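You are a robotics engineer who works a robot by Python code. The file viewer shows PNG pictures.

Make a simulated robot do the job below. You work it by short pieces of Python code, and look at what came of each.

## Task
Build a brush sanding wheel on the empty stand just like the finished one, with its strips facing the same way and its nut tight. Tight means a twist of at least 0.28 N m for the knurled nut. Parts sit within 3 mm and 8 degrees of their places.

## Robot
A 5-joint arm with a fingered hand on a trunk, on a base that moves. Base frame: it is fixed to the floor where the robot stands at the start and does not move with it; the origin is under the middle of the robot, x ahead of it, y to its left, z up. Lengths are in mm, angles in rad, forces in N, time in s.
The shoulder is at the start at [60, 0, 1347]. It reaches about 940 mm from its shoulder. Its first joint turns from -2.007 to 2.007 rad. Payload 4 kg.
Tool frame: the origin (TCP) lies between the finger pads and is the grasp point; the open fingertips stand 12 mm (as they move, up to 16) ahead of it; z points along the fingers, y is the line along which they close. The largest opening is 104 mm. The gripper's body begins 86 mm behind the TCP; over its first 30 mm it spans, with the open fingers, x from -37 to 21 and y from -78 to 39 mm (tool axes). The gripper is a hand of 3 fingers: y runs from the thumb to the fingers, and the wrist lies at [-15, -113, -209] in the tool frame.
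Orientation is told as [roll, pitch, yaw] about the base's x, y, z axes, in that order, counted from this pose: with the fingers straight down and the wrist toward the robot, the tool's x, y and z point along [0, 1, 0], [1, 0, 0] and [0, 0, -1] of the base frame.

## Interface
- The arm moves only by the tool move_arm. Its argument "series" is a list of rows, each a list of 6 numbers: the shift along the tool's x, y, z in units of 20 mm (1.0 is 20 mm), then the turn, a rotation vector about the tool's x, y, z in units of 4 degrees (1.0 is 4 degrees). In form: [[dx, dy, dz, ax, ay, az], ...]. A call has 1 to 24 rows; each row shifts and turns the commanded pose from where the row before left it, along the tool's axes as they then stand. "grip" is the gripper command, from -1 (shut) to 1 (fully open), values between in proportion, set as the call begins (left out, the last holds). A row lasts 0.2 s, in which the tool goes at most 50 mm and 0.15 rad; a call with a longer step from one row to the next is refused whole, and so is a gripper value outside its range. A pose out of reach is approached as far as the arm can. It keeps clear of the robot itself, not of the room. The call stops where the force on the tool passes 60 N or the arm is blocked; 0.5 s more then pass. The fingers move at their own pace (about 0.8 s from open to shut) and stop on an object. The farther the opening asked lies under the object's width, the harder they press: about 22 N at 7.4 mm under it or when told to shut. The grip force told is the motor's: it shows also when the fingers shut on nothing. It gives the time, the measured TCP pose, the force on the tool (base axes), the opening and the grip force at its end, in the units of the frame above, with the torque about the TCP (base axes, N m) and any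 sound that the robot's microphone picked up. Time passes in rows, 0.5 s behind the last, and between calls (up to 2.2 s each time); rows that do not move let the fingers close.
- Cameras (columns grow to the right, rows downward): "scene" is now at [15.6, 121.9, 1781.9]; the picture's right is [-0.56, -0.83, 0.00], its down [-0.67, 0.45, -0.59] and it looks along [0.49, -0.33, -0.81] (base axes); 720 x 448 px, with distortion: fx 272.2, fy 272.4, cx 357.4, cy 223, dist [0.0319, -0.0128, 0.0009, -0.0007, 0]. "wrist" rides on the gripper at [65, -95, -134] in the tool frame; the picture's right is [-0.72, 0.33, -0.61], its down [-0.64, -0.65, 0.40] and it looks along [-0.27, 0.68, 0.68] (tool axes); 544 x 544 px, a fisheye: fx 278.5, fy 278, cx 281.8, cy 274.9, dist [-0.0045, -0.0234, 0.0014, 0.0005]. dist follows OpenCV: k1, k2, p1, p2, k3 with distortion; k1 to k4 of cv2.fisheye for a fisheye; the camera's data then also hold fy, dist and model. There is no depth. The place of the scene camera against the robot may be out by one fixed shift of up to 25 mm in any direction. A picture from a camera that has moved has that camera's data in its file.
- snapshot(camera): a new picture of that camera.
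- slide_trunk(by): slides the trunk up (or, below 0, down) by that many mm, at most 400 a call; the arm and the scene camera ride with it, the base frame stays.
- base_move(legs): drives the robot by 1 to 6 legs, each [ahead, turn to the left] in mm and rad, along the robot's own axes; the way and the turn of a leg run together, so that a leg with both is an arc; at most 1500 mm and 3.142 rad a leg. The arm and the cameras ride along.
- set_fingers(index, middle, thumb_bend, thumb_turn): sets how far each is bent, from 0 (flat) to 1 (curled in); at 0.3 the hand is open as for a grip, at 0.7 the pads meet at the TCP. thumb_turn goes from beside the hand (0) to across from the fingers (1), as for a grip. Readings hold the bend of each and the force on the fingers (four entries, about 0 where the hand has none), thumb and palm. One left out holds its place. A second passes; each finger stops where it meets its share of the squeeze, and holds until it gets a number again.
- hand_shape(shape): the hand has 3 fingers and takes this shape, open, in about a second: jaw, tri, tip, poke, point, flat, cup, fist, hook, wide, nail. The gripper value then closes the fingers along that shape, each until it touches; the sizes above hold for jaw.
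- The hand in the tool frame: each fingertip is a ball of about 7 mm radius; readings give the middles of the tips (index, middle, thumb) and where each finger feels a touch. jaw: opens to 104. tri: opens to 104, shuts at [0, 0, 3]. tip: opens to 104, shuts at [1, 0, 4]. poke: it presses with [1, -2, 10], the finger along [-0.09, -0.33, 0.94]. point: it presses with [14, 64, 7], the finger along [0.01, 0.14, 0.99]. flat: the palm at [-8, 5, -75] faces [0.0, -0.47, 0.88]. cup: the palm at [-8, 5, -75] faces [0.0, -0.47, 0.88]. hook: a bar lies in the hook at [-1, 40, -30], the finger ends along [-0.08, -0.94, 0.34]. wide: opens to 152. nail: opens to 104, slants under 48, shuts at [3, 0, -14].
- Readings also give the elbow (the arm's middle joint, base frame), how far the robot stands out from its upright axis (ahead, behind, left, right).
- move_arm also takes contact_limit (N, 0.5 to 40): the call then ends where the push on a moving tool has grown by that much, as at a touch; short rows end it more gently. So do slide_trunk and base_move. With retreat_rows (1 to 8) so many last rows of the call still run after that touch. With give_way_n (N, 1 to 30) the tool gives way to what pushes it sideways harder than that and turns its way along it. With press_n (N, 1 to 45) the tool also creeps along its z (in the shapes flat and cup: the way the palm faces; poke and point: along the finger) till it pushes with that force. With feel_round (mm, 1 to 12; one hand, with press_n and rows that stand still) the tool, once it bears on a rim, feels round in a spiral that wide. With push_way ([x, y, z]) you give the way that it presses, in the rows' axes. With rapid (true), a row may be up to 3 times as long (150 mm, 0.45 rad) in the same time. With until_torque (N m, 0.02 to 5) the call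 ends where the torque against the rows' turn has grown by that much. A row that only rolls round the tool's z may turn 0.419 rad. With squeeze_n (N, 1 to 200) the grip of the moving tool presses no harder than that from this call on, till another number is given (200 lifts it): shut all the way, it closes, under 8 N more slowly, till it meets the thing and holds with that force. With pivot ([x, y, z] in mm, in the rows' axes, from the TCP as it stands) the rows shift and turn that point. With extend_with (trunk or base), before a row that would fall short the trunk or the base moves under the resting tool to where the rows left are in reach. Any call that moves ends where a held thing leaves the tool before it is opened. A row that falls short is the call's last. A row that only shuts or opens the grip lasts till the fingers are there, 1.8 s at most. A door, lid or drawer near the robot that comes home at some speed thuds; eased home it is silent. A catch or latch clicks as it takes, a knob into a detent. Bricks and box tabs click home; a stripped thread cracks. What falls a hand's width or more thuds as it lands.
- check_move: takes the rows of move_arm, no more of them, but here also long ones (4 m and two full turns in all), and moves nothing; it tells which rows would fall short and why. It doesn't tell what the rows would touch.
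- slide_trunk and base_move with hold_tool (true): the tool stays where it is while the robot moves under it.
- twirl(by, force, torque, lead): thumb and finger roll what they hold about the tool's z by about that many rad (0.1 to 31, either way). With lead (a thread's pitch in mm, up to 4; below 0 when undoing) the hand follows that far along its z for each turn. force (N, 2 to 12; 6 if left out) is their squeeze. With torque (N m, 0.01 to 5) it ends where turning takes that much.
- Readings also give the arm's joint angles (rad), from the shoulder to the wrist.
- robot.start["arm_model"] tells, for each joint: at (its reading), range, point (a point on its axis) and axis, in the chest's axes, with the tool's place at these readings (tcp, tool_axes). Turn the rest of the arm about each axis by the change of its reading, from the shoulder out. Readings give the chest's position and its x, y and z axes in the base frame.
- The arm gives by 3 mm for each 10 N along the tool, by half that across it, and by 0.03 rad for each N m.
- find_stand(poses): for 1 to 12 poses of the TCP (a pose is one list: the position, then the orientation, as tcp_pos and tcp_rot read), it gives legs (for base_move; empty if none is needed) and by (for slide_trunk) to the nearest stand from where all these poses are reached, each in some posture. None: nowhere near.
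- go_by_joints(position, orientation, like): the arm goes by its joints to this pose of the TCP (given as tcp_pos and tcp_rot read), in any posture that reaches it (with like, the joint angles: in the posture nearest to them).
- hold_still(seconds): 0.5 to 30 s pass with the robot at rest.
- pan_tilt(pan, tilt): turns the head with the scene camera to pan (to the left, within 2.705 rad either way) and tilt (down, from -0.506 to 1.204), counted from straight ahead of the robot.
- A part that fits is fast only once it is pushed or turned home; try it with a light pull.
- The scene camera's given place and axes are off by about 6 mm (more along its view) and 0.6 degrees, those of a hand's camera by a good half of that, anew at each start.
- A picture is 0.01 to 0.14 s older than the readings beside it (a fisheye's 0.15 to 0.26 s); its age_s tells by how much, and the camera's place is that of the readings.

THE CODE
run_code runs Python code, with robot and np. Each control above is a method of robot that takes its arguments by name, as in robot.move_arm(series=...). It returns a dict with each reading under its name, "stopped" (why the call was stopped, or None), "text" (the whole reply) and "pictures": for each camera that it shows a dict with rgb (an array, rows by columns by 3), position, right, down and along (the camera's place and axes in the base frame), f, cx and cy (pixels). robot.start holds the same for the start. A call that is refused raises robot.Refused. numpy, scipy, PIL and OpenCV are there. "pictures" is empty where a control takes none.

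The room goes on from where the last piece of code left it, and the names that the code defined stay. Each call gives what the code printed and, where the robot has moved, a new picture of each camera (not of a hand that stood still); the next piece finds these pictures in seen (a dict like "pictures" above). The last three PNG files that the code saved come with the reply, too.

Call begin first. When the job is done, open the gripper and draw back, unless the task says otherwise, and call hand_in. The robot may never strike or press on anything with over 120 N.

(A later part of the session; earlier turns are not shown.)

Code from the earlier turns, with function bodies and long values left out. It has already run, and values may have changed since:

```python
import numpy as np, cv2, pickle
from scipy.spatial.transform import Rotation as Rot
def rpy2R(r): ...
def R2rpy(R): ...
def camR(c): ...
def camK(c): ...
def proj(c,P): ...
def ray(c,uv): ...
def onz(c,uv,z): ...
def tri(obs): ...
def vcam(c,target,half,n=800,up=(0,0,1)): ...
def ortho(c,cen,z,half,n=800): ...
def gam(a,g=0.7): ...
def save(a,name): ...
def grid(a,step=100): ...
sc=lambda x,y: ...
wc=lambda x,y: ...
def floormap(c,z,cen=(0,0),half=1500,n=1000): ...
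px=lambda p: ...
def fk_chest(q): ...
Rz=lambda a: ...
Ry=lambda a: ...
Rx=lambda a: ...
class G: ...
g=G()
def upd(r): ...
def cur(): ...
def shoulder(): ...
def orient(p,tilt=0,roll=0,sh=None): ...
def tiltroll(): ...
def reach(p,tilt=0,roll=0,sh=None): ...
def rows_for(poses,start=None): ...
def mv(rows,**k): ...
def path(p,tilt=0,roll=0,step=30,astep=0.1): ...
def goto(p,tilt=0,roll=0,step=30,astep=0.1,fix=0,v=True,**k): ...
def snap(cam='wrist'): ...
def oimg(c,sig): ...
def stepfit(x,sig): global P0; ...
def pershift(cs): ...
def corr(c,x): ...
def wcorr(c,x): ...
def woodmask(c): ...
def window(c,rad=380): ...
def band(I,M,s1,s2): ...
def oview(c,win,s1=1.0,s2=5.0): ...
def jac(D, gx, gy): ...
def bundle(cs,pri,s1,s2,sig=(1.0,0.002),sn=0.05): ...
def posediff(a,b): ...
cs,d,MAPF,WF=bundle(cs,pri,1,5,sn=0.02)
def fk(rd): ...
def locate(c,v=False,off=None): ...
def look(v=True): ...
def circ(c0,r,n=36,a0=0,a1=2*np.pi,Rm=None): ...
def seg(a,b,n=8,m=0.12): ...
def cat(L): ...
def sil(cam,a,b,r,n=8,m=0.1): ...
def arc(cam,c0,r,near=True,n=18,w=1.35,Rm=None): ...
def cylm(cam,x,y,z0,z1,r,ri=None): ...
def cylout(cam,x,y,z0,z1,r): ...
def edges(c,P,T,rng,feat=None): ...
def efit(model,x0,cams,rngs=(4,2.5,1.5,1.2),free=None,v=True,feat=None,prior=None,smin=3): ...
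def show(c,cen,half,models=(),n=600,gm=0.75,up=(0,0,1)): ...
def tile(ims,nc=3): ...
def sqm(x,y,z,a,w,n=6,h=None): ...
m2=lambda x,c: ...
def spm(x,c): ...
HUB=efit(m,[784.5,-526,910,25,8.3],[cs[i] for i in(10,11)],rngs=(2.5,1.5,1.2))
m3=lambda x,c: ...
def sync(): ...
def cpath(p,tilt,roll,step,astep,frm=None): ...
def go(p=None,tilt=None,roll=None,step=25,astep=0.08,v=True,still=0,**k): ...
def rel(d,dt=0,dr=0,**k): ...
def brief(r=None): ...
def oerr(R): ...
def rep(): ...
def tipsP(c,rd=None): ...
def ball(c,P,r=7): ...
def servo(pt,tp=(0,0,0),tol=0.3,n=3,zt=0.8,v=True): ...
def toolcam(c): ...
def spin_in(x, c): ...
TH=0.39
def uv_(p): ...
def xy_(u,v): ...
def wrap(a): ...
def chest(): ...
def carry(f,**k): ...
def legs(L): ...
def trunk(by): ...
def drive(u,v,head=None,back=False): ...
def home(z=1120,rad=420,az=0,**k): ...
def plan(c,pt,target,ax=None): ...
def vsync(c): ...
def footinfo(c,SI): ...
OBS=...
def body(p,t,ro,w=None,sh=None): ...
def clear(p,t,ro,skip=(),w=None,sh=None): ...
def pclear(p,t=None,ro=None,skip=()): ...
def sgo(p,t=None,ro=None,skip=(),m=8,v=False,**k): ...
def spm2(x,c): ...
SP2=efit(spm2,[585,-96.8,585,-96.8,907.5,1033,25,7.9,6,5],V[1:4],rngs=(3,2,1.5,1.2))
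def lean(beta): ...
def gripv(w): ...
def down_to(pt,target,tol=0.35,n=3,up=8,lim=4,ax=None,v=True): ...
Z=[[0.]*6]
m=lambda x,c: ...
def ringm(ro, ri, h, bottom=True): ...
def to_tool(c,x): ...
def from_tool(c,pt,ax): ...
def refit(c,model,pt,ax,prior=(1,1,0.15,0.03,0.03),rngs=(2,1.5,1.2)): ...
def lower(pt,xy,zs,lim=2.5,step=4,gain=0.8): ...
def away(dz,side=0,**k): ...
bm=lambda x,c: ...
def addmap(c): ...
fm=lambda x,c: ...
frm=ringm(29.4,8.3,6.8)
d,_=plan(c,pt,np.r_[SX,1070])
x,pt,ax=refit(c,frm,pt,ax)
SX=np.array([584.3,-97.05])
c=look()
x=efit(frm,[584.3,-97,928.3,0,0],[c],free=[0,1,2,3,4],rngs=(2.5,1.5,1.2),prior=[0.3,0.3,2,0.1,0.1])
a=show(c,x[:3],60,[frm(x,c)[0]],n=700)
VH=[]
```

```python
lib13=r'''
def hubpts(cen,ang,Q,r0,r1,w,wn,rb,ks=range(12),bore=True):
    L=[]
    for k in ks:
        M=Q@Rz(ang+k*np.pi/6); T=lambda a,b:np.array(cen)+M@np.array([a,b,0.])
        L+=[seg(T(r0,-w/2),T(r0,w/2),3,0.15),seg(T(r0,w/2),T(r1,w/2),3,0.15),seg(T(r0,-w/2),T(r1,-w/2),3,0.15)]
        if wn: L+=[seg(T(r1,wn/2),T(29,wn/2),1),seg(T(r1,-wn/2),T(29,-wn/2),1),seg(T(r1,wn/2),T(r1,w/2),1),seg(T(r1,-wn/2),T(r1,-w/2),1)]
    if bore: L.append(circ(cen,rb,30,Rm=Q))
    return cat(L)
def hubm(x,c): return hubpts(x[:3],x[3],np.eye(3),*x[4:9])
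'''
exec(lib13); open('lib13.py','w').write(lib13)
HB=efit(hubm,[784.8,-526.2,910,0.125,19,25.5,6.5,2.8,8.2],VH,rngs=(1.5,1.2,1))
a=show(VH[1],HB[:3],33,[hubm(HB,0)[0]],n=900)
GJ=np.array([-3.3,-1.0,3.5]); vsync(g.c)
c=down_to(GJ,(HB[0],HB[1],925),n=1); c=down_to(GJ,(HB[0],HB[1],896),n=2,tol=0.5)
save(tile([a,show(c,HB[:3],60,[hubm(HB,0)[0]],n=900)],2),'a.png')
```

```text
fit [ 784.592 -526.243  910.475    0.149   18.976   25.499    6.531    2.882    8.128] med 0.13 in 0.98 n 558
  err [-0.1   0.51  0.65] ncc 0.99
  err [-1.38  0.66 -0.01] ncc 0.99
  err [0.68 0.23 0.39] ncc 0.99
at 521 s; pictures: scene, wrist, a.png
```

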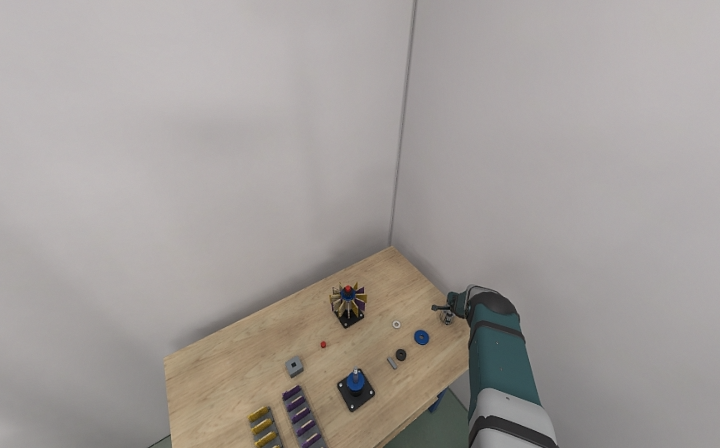

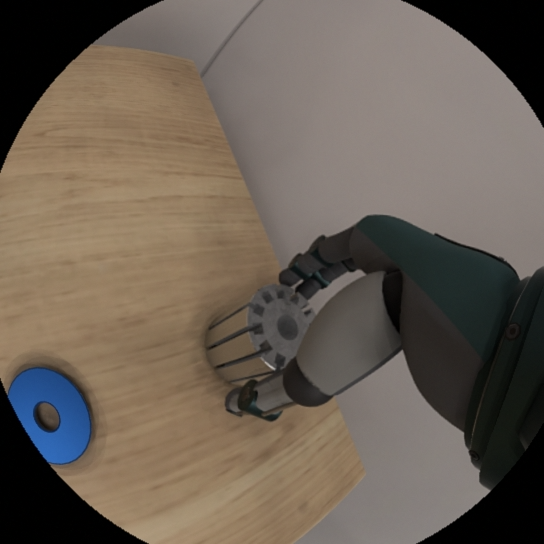

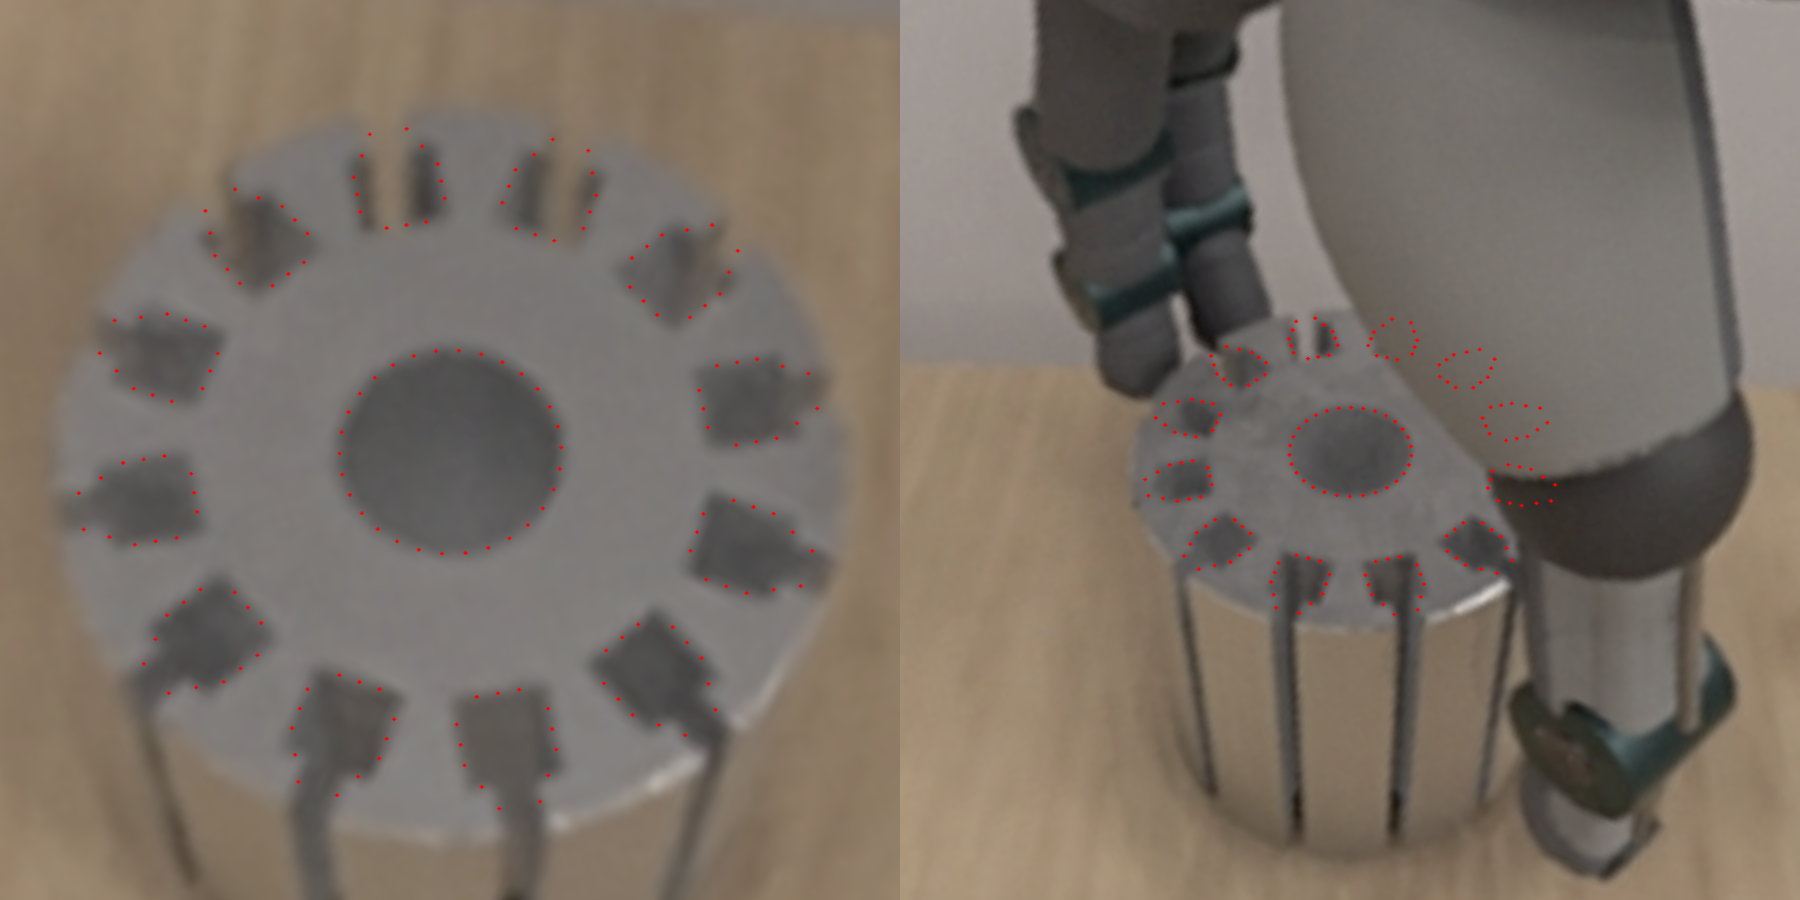

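```python
mv(Z*4,grip=gripv(66)); mv(Z*8,grip=-1,squeeze_n=5); mv(Z*8,grip=-1,squeeze_n=20); brief(); c=look()
def hub6(ks,vs):
    def f(x,c):
        Q=Rot.from_rotvec([x[3],x[4],0]).as_matrix(); L=[hubpts(x[:3],x[5],Q,*HB[4:9],ks=ks)]
        for k in vs:
            M=Q@Rz(x[5]+k*np.pi/6)
            for sg in(1,-1): L.append(seg(x[:3]+M@[29.4,sg*1.45,0],x[:3]+M@[29.4,sg*1.45,-60],8,0.05))
        return cat(L)
    return f
def viewks(c,cen,ang,lo,hi):
    v=c['position']-cen; a0=np.arctan2(v[1],v[0]); return [k for k in range(12) if lo<wrap(ang+k*np.pi/6-a0)<hi]
ks=viewks(c,HB[:3],HB[3],-3.1,0.9); vs=viewks(c,HB[:3],HB[3],-0.4,0.4); print(ks,vs); hm=hub6(ks,vs)
x=efit(hm,[HB[0],HB[1],HB[2],0,0,HB[3]],[c],free=[0,1,5],rngs=(3,2,1.5,1.2)); pt,ax=to_tool(c,x); print(pt,ax)
yaw=lambda c:R2rpy(c['vt'][1])[2]
da=x[5]-yaw(c)
rel((0,0,6),step=2,still=2); rel((0,0,30),step=6,still=3); c=look()
x=efit(hm,np.r_[from_tool(c,pt,ax),yaw(c)+da],[c],rngs=(2,1.5,1.2),prior=[1,1,0.3,0.05,0.05,0.1]); pt,ax=to_tool(c,x); print(pt,ax,x[5]-yaw(c),da)
save(show(c,x[:3]-[0,0,20],50,[hm(x,c)[0]],n=900),'a.png')
```

```text
t 526.2 p [784.5, -522.1, 899.2] F [-0.2, 0.1, 0.0] M [0.01, -0.02, 0.01] w 48.5 gf 20.0 ff [11.8, 7.5, 0.0, 0.0, 19.8, 0.0] stop:  mean force: [0.07, 0.15, -0.01] touch: [[6.0, 29.5, 3.6], [-10.4, 29.2, 4.3], [0.5, -27.9, 3.3]]
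loc ncc 0.99 n 37748 d [ 1.9 -2.9 -0.5 -0.2  0.4 -1.3] tcp [ 786.31 -524.26  899.01] [ 0.001  0.004 -0.532]
[0, 1, 2, 3, 4, 5, 10, 11] [3, 4]
fit [ 783.793 -525.754  910.475    0.       0.       0.15 ] med 0.18 in 0.92 n 158
[ -2.558  -1.449 -11.458] [ 0.001 -0.004 -1.   ]
t 527.8 p [785.9, -520.8, 903.7] F [0.5, 0.4, -3.4] M [0.02, -0.05, 0.01] w 48.3 gf 20.1 ff [11.9, 7.4, 0.0, 0.0, 19.4, 0.0] stop:  mean force: [-0.04, 0.42, -2.93] touch: [[6.0, 29.4, 4.3], [-9.6, 29.0, 3.7], [-0.5, -28.1, 3.5]]
t 529.6 p [784.0, -520.1, 936.1] F [0.3, 0.8, -2.5] M [-0.01, -0.04, 0.04] w 48.2 gf 19.9 ff [11.9, 7.4, 0.0, 0.0, 19.3, 0.0] stop:  mean force: [-0.08, 0.06, -2.7] touch: [[6.5, 29.1, 4.3], [-10.0, 29.4, 4.4], [-0.6, -27.6, 2.9]]
loc ncc 0.99 n 39222 d [ 1.1 -1.9 -1.2 -1.6 -1.1  1.3] tcp [ 785.51 -523.22  935.88] [ 0.001  0.004 -0.531]
fit [ 782.849 -524.851  947.242    0.012   -0.01     0.155] med 0.13 in 0.94 n 170
[ -2.741  -1.516 -11.357] [-0.014 -0.006 -1.   ] 0.6863272657076435 0.6821358048767268
at 530 s; pictures: scene, wrist, a.png
```

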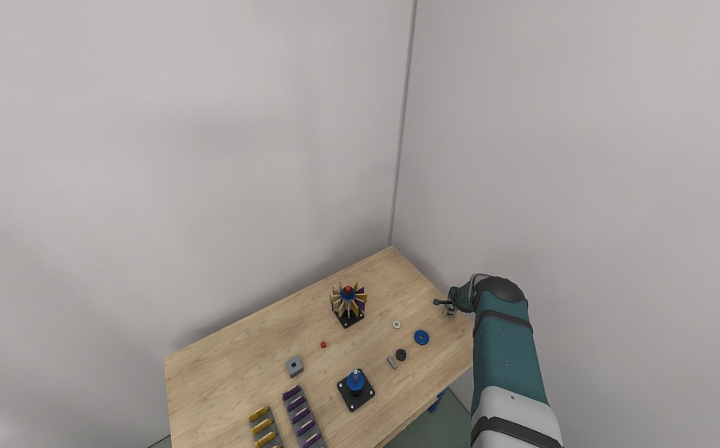

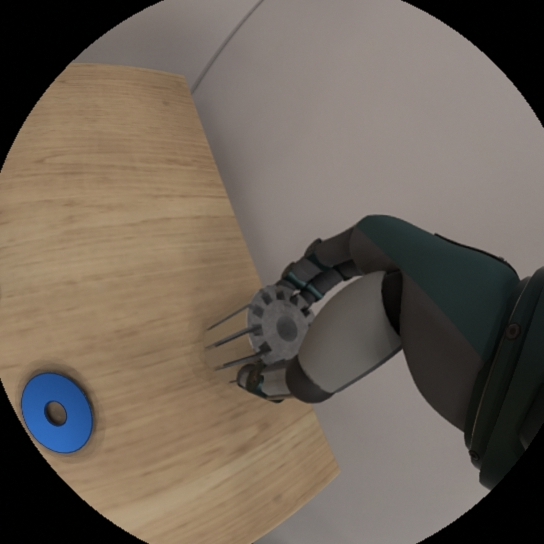

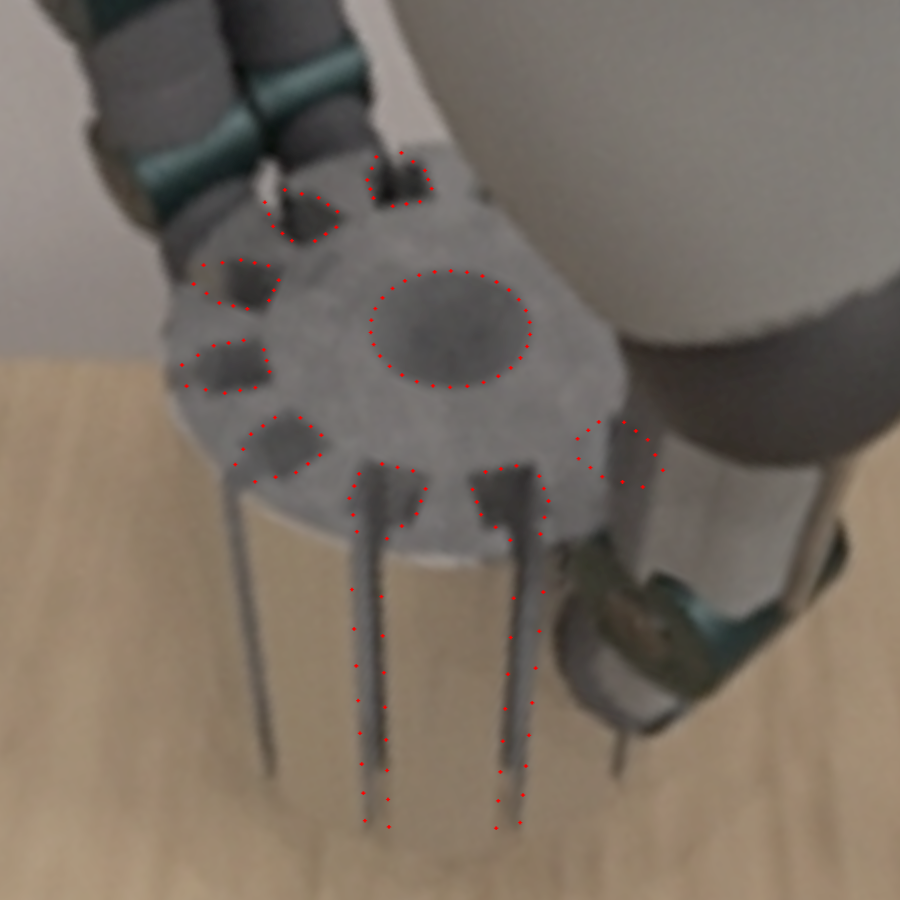

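```python
cT=g.log[-2]; xb=efit(hm,[783.8,-525.75,HB[2],0,0,0.15],[cT],rngs=(2,1.5,1.2),prior=[1,1,0.3,0.05,0.05,0.1])
def torth(c,u0,v0,z,hu,hv,s=0.15):
    U,V_=np.meshgrid(np.arange(-hv,hv,s),np.arange(-hu,hu,s)); u=u0-V_; v=v0-U
    P=np.c_[(u*np.cos(TH)-v*np.sin(TH)).ravel(),(u*np.sin(TH)+v*np.cos(TH)).ravel(),np.full(u.size,z)]
    q=proj(c,P).astype(np.float32); return cv2.remap(c['rgb'],q[:,0].reshape(u.shape),q[:,1].reshape(u.shape),cv2.INTER_CUBIC)
print([uv_(cs[i]['position']).round() for i in (4,21,19,20)])
save(np.hstack([grid(gam(torth(cs[i],490,-50,912,130,100,0.25))) for i in (4,21)]),'a.png')
```

```text
fit [ 783.889 -525.967  910.239   -0.002   -0.005    0.153] med 0.14 in 0.91 n 164
[array([425., -67.]), array([400.,  -6.]), array([479., -20.]), array([418.,  61.])]
at 530 s; pictures: a.png
```

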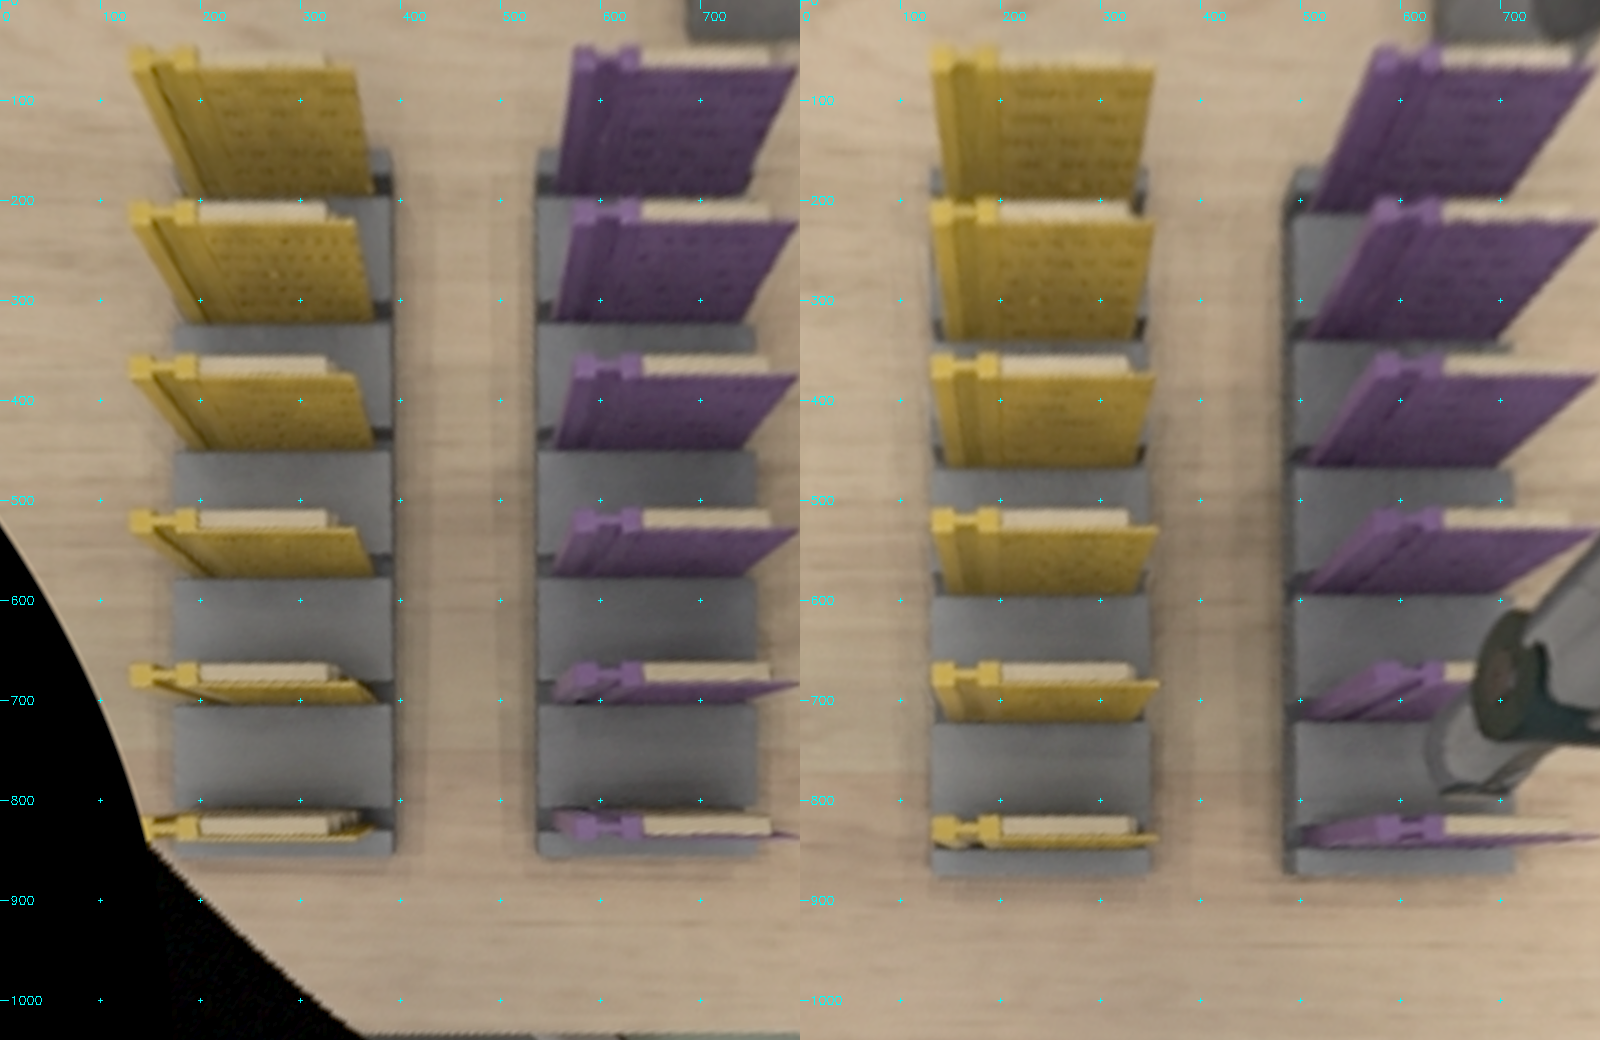

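```python
del OBS['hub']
ax=np.array([-0.010,-0.004,-1.0]); ax/=np.linalg.norm(ax)
vsync(c); sgo((770,-490,1110),step=20); c=look(False); vsync(c)
d,_=plan(c,pt,np.r_[SX,1115],ax); sgo(g.cmd[0]+d[:3],g.cmd[1]+d[3],g.cmd[2]+d[4],step=20); c=look(); vsync(c)
def hubfit(c):
    global pt,ax,da
    x=efit(hm,np.r_[from_tool(c,pt,ax),yaw(c)+da],[c],rngs=(2,1.5,1.2),prior=[1,1,0.3,0.03,0.03,0.1]); pt,ax=to_tool(c,x); da=x[5]-yaw(c); print(pt,ax,da); return x
x=hubfit(c)
pb=pt-60*ax
c=down_to(pb,np.r_[SX,1038],ax=ax,tol=0.6,n=2); x=hubfit(c); pb=pt-60*ax; print(c['vt'][0]+c['vt'][1]@pb)
save(show(c,x[:3]-[0,0,40],70,[hm(x,c)[0],spm2(SP2,c)[0]],n=900),'a.png')
```

```text
loc ncc 0.98 n 19878 d [-0.3  0.4 -0.4 -0.5 -0.  -0.5] tcp [ 580.37  -90.84 1101.15] [-0.007  0.004  0.253]
fit [ 579.956  -94.07  1111.895    0.005   -0.004    0.93 ] med 0.14 in 0.94 n 171
[ -3.108  -1.25  -10.72 ] [-0.011 -0.009 -1.   ] 0.6777684640546612
  err [-0.3   0.84  0.06] ncc 0.98
  err [-0.2  -0.03  0.45] ncc 0.98
fit [ 584.501  -96.82  1097.51    -0.004   -0.       0.928] med 0.13 in 0.97 n 171
[ -3.044  -1.249 -10.683] [-0.009 -0.009 -1.   ] 0.6754230833912157
[ 584.509  -97.07  1037.51 ]
at 543 s; pictures: scene, wrist, a.png
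```

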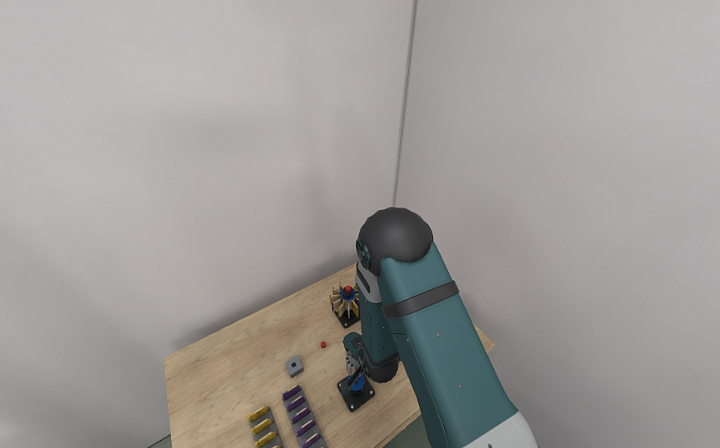

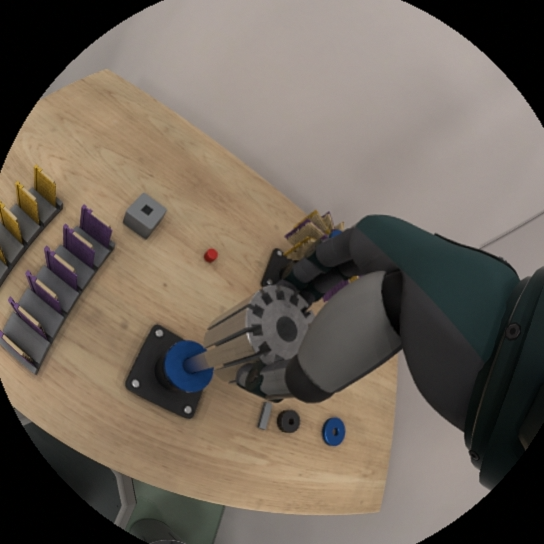

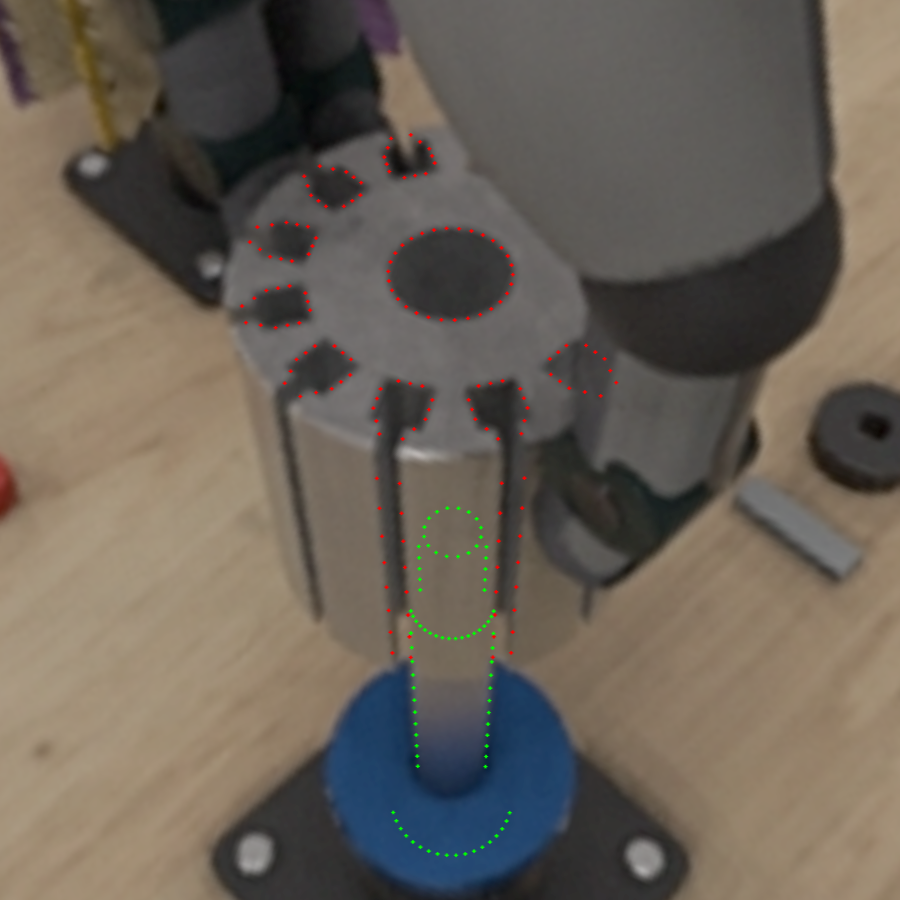

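```python
c=lower(pb,SX,[1025,1013],lim=2.5,step=3)
if not g.r['stopped']: c=lower(pb,SX,[1002],lim=2.5,step=1.5,gain=0.5)
if not g.r['stopped']: c=lower(pb,SX,[985,965,945,935],lim=3.5,step=3,gain=0.5)
x=hubfit(c)
save(show(c,x[:3]-[0,0,20],70,[hm(x,c)[0],spm2(SP2,c)[0]],n=900),'a.png')
```

```text
at [ 584.38  -97.63 1024.73] F [0.8, -1.0, -3.3] w 48.4 [12.0, 8.4, 0.0, 0.0, 19.7, 0.1]
  at [ 584.5   -97.58 1013.65] F [0.5, -0.2, -1.9] w 48.4 [12.1, 8.4, 0.1, 0.0, 19.7, 0.0]
  at [ 583.57  -96.09 1001.88] F [1.3, -0.6, -3.0] w 48.4 [12.0, 8.6, 0.1, 0.0, 19.7, 0.0]
  at [585.16 -96.77 985.51] F [-0.8, -0.1, -2.6] w 48.4 [11.9, 8.5, 0.1, 0.1, 19.7, 0.0]
  at [584.12 -97.25 964.27] F [1.0, -0.2, -3.0] w 48.3 [12.5, 8.9, 0.1, 0.0, 19.8, 0.0]
  at [584.46 -97.65 945.42] F [1.2, 0.2, -3.6] w 48.3 [12.6, 8.9, 0.1, 0.0, 19.8, 0.0]
  at [584.74 -96.72 933.84] F [0.6, 0.5, -1.7] w 48.3 [12.1, 8.5, 0.0, 0.1, 19.9, 0.0]
fit [585.059 -97.474 993.777   0.008   0.002   0.933] med 0.16 in 0.90 n 167
[ -4.102  -1.179 -10.609] [-0.022 -0.01  -1.   ] 0.6808595089181309
at 559 s; pictures: scene, wrist, a.png
```

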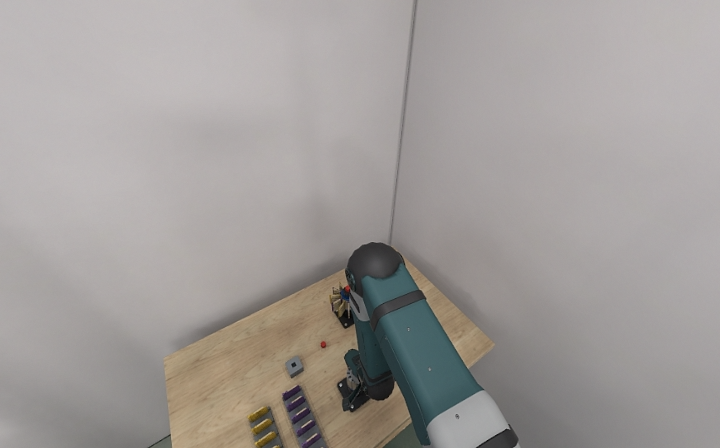

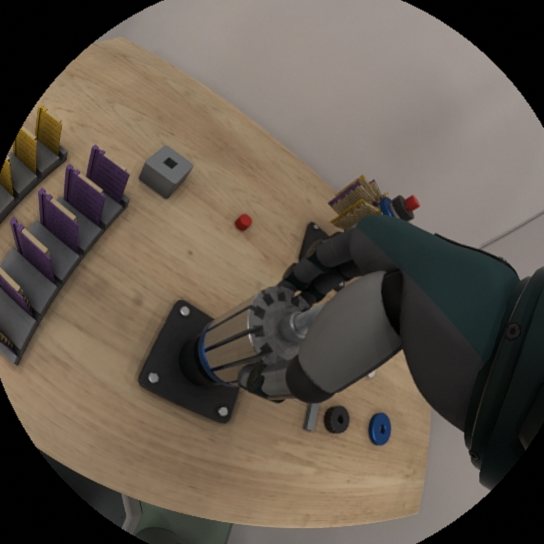

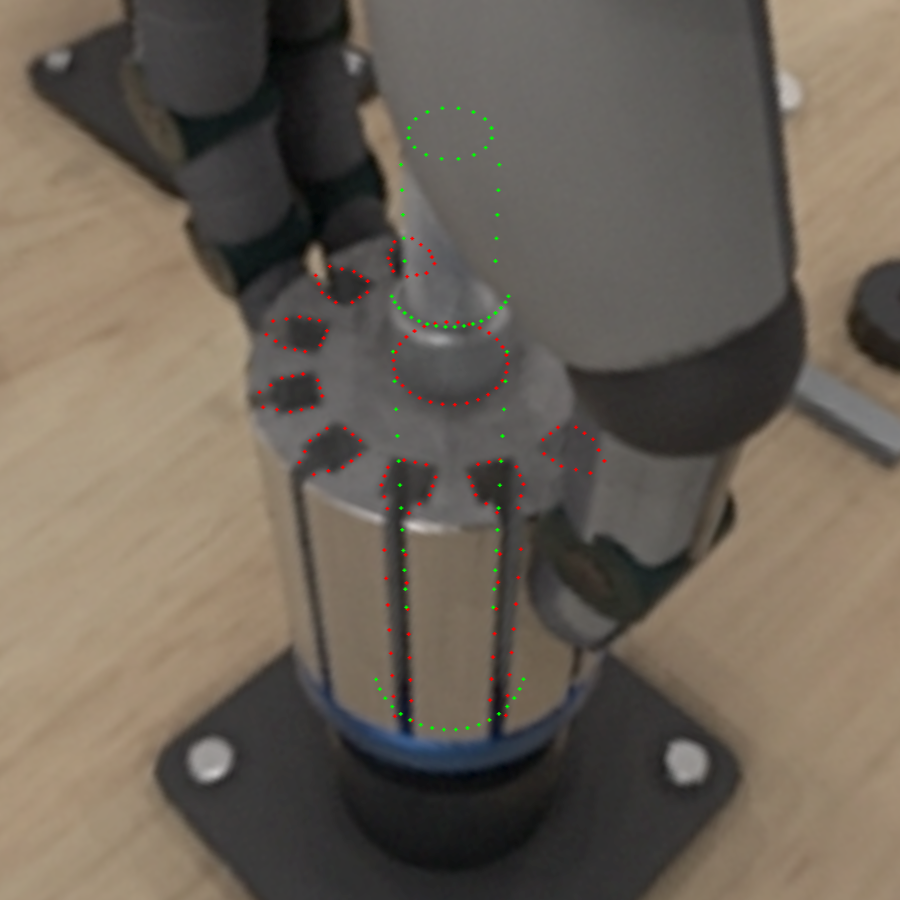

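```python
rel((0,0,-6),step=1,contact_limit=4,still=2); c=look(); x=hubfit(c)
mv(Z*5,grip=gripv(84)); rel((0,0,75),step=15,v=False); vsync(look(False))
OBS['spindle'].append((585,-97,31,993))
VH=[]
for p in [(600,-150,1065),(620,-170,1020),(560,-175,1040)]:
    sgo(p,0,0); VH.append(look())
def hubtop(x,c): return hubpts(x[:3],x[3],np.eye(3),*HB[4:9],bore=False)
HT=efit(hubtop,[584.5,-97,991.5,x[5]],VH,rngs=(2,1.5,1.2,1))
save(tile([show(c,HT[:3],36,[hubtop(HT,c)[0]]) for c in VH]),'a.png')
```

```text
t 560.6 p [584.9, -95.6, 983.4] F [0.9, 0.4, -2.1] M [0.01, -0.14, 0.01] w 48.3 gf 20.4 ff [12.7, 9.2, 0.1, 0.1, 19.6, 0.1] stop: stopped in row 6: the force on the tool changed by as much as was aske touch: [[4.7, 29.2, 3.8], [-9.7, 28.9, 4.6], [-0.4, -27.9, 2.4]]
loc ncc 0.99 n 29167 d [-2.   1.4 -0.5  0.7 -1.4  2.4] tcp [584.43 -94.03 981.32] [-0.014  0.007  0.252]
fit [584.111 -98.09  992.119   0.008  -0.007   0.926] med 0.17 in 0.89 n 164
[ -4.005  -1.4   -10.735] [-0.02  -0.016 -1.   ] 0.6732991047084163
loc ncc 0.99 n 27405 d [-0.6  0.4 -0.  -0.4 -1.1  1. ] tcp [ 601.   -150.65 1066.14] [-0.002  0.004  0.088]
loc ncc 0.98 n 31493 d [-1.7  1.1 -0.4 -0.2 -0.6  0.1] tcp [ 619.81 -170.48 1020.3 ] [-0.002 -0.001  0.036]
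loc ncc 0.98 n 24019 d [-0.7 -0.7 -0.7 -0.7 -0.8  0.4] tcp [ 559.52 -175.36 1040.66] [-0.001 -0.002  0.028]
fit [584.354 -97.328 992.512   0.923] med 0.13 in 0.92 n 449
at 570 s; pictures: scene, wrist, a.png
```

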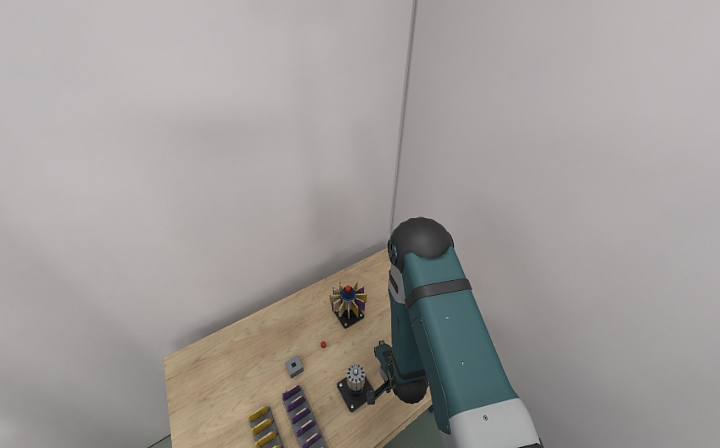

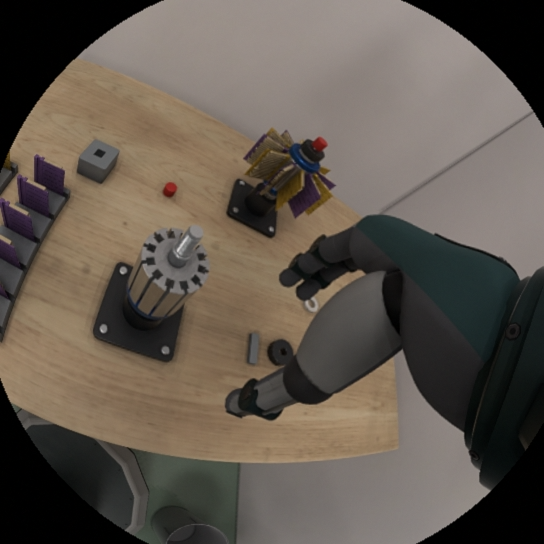

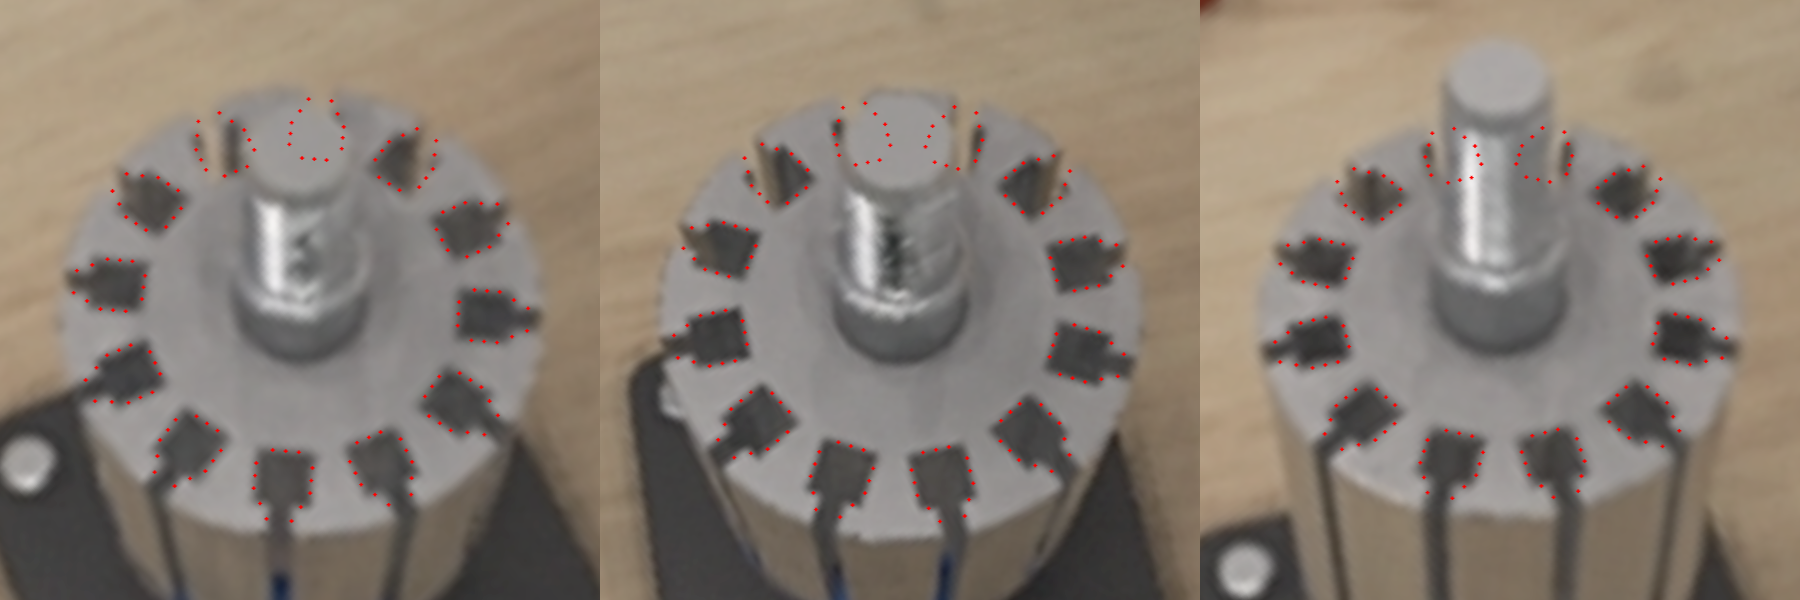

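```python
sgo((620,-170,1100),0,0); mv(Z*3,grip=gripv(24))
drive(1,-129,-0.2,back=True); sync(); robot.pan_tilt(pan=0.2,tilt=0.95)
OBS['racks']=[(*xy_(u,v),22,914) for u in np.arange(413,610,38.4) for v in (-105,-135,5,-25)]
VS=[]
for u,v,z,t in [(470,-170,1000,0),(500,-185,960,0.0),(520,-126,965,0.0),(540,-190,950,0.5)]:
    sgo(np.r_[xy_(u,v),z],t,0); VS.append(look())
save(tile([grid(show(c,np.r_[xy_(413 if i<3 else 451,-118),895],45,n=800)) for i,c in enumerate(VS)],2),'a.png')
```

```text
base [  65.6 -227.8] head -0.993 sh [  97.8 -278. ] stop None
base [   2.9 -128.6] head -0.996 sh [  32.4 -179.3] stop None
base [  -0.1 -129.3] head -0.198 sh [  60.3 -141.9] stop None
loc ncc 0.98 n 20396 d [ 0.9  1.6 -1.3  1.6 -1.1  0.1] tcp [ 497.9    24.88 1000.46] [ 0.002 -0.003  0.288]
loc ncc 0.98 n 20650 d [-0.7  1.3 -1.2  1.2 -0.4  1.4] tcp [531.49  21.66 960.05] [-0.    -0.001  0.262]
loc ncc 0.98 n 21704 d [-0.7  0.8 -1.6  0.4 -0.6  1.4] tcp [528.1   84.05 965.56] [-0.    -0.001  0.394]
loc ncc 0.97 n 7685 d [-1.   1.9  0.1  1.1  0.8  0.2] tcp [570.09  32.65 951.56] [-0.005 -0.496  0.266]
at 587 s; pictures: scene, wrist, a.png
```

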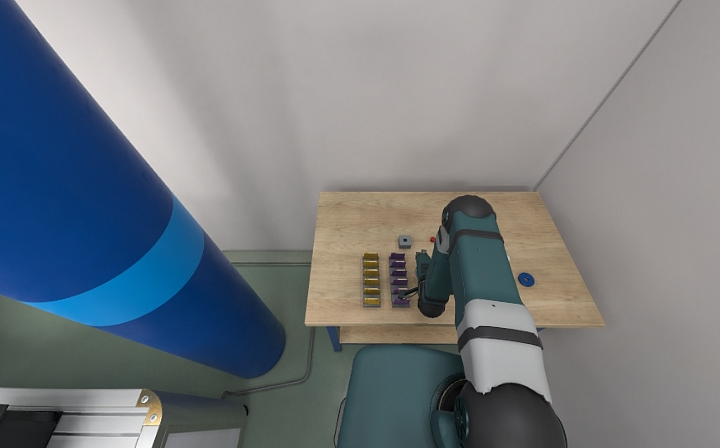

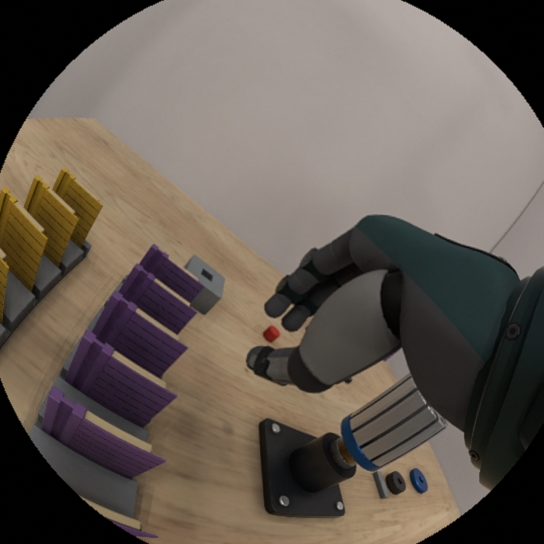

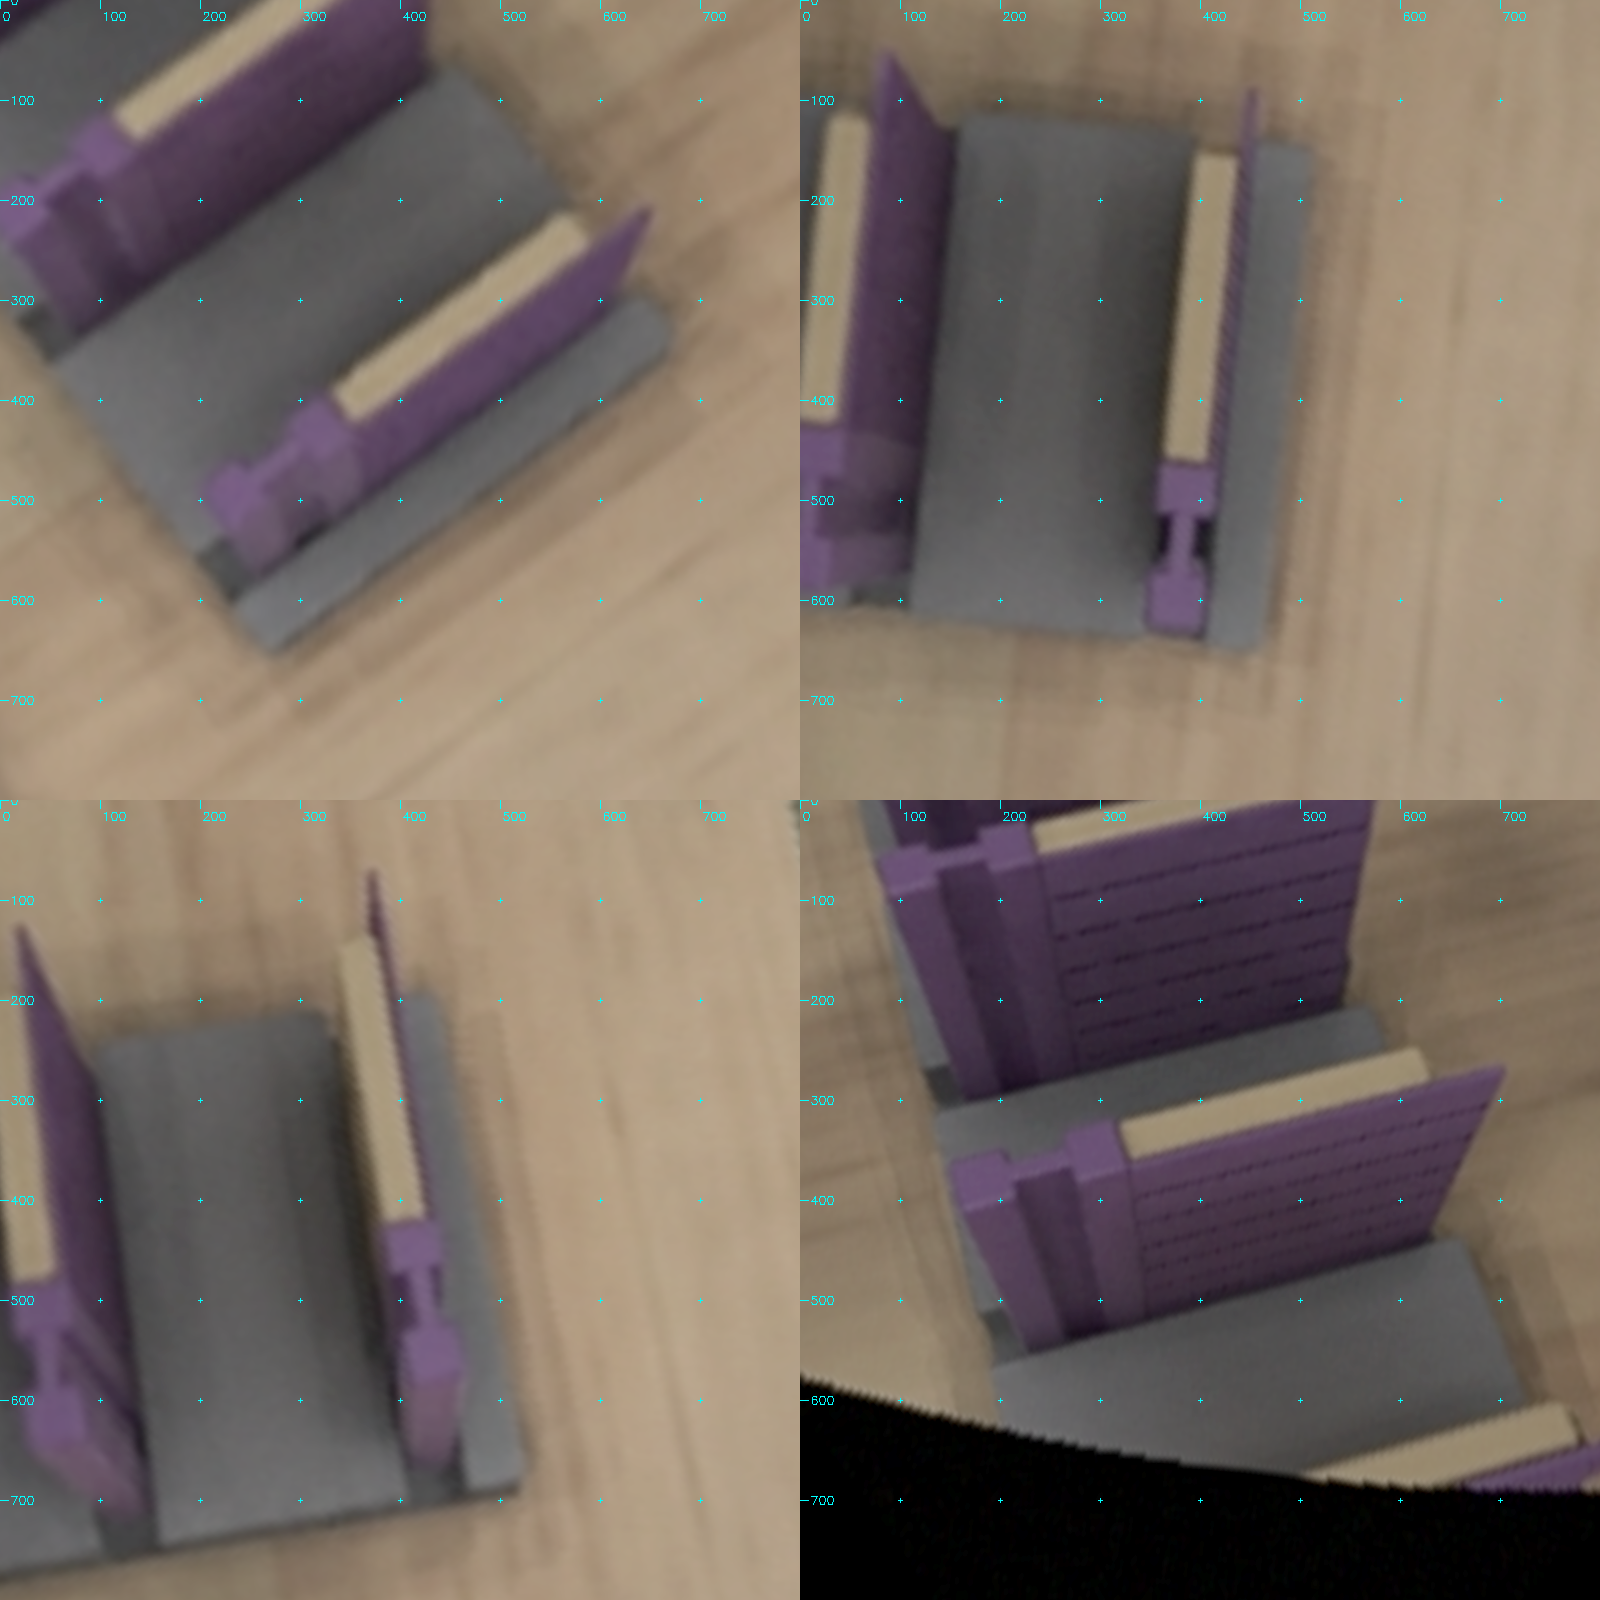

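```python
def stopm(x,c):
    # x: cx,cy,z,ang, s,t,a1,a2,cw,a3,b0,b1,a4
    o=np.array(x[:3]); M=Rz(x[3]); T=lambda a,n,z=0:o+M@np.array([a,n,z]); s_,t_,a1,a2,cw,a3,b0,b1,a4=x[4:13]; h=s_/2
    L=[seg(T(-h,-h),T(-h,h),3),seg(T(a2,-cw/2),T(a2,cw/2),3),seg(T(a3,b0),T(a3,b1),3),seg(T(a2,b0),T(a3,b0),8),seg(T(a2,b1),T(a3,b1),8)]
    for sg in(1,-1): L+=[seg(T(-h,sg*h),T(h,sg*h),3),seg(T(h,sg*t_/2),T(a1,sg*t_/2),2,0.25),seg(T(a1,sg*cw/2),T(a2,sg*cw/2),3),seg(T(h,sg*t_/2),T(h,sg*h),1),seg(T(a1,sg*t_/2),T(a1,sg*cw/2),1)]
    return cat(L)
x0=np.r_[xy_(413,-96.3),912.5,TH-np.pi/2,5.6,2,8.3,14,5.6,46,-1.6,2.5,53.5]
x=efit(stopm,x0,VS[:3],free=[0,1,2,3],rngs=(2.5,1.5,1.2)); x=efit(stopm,x,VS[:3],rngs=(1.2,1,1)); print(uv_(x)); xa=x
x1=x.copy(); x1[:2]=xy_(uv_(x)[0]+38.4,uv_(x)[1]); x1=efit(stopm,x1,VS,free=[0,1,2,3],rngs=(2,1.2)); x1=efit(stopm,x1,VS,rngs=(1.2,1,1)); print(uv_(x1))
save(tile([show(VS[1],xa[:3]+Rz(xa[3])@[22,0,0],32,[stopm(xa,0)[0]],n=800),show(VS[3],x1[:3]+Rz(xa[3])@[22,0,0],32,[stopm(x1,0)[0]],n=800)],2),'a.png')
v=vcam(VS[3],np.r_[xy_(451,-118),895],45,800); q=onz(v,(706,266),x1[2]); print(Rz(x1[3]).T@(q-x1[:3]))
```

```text
fit [418.968  67.793 912.134  -1.179   5.6     2.      8.3    14.      5.6    46.     -1.6     2.5    53.5  ] med 0.25 in 0.82 n 135
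fit [418.744  68.039 912.516  -1.175   5.109   2.079   9.126  14.673   5.591  46.053  -1.727   2.759  53.5  ] med 0.11 in 0.96 n 135
[413.167 -96.272]
fit [453.976  82.911 913.164  -1.181   5.109   2.079   9.126  14.673   5.591  46.053  -1.727   2.759  53.5  ] med 0.21 in 0.90 n 180
fit [454.048  82.734 913.652  -1.183   5.761   2.029   8.738  14.525   5.727  45.589  -1.8     2.616  53.5  ] med 0.15 in 0.92 n 180
[451.408 -96.103]
[53.443 -2.197  0.   ]
at 587 s; pictures: a.png
```

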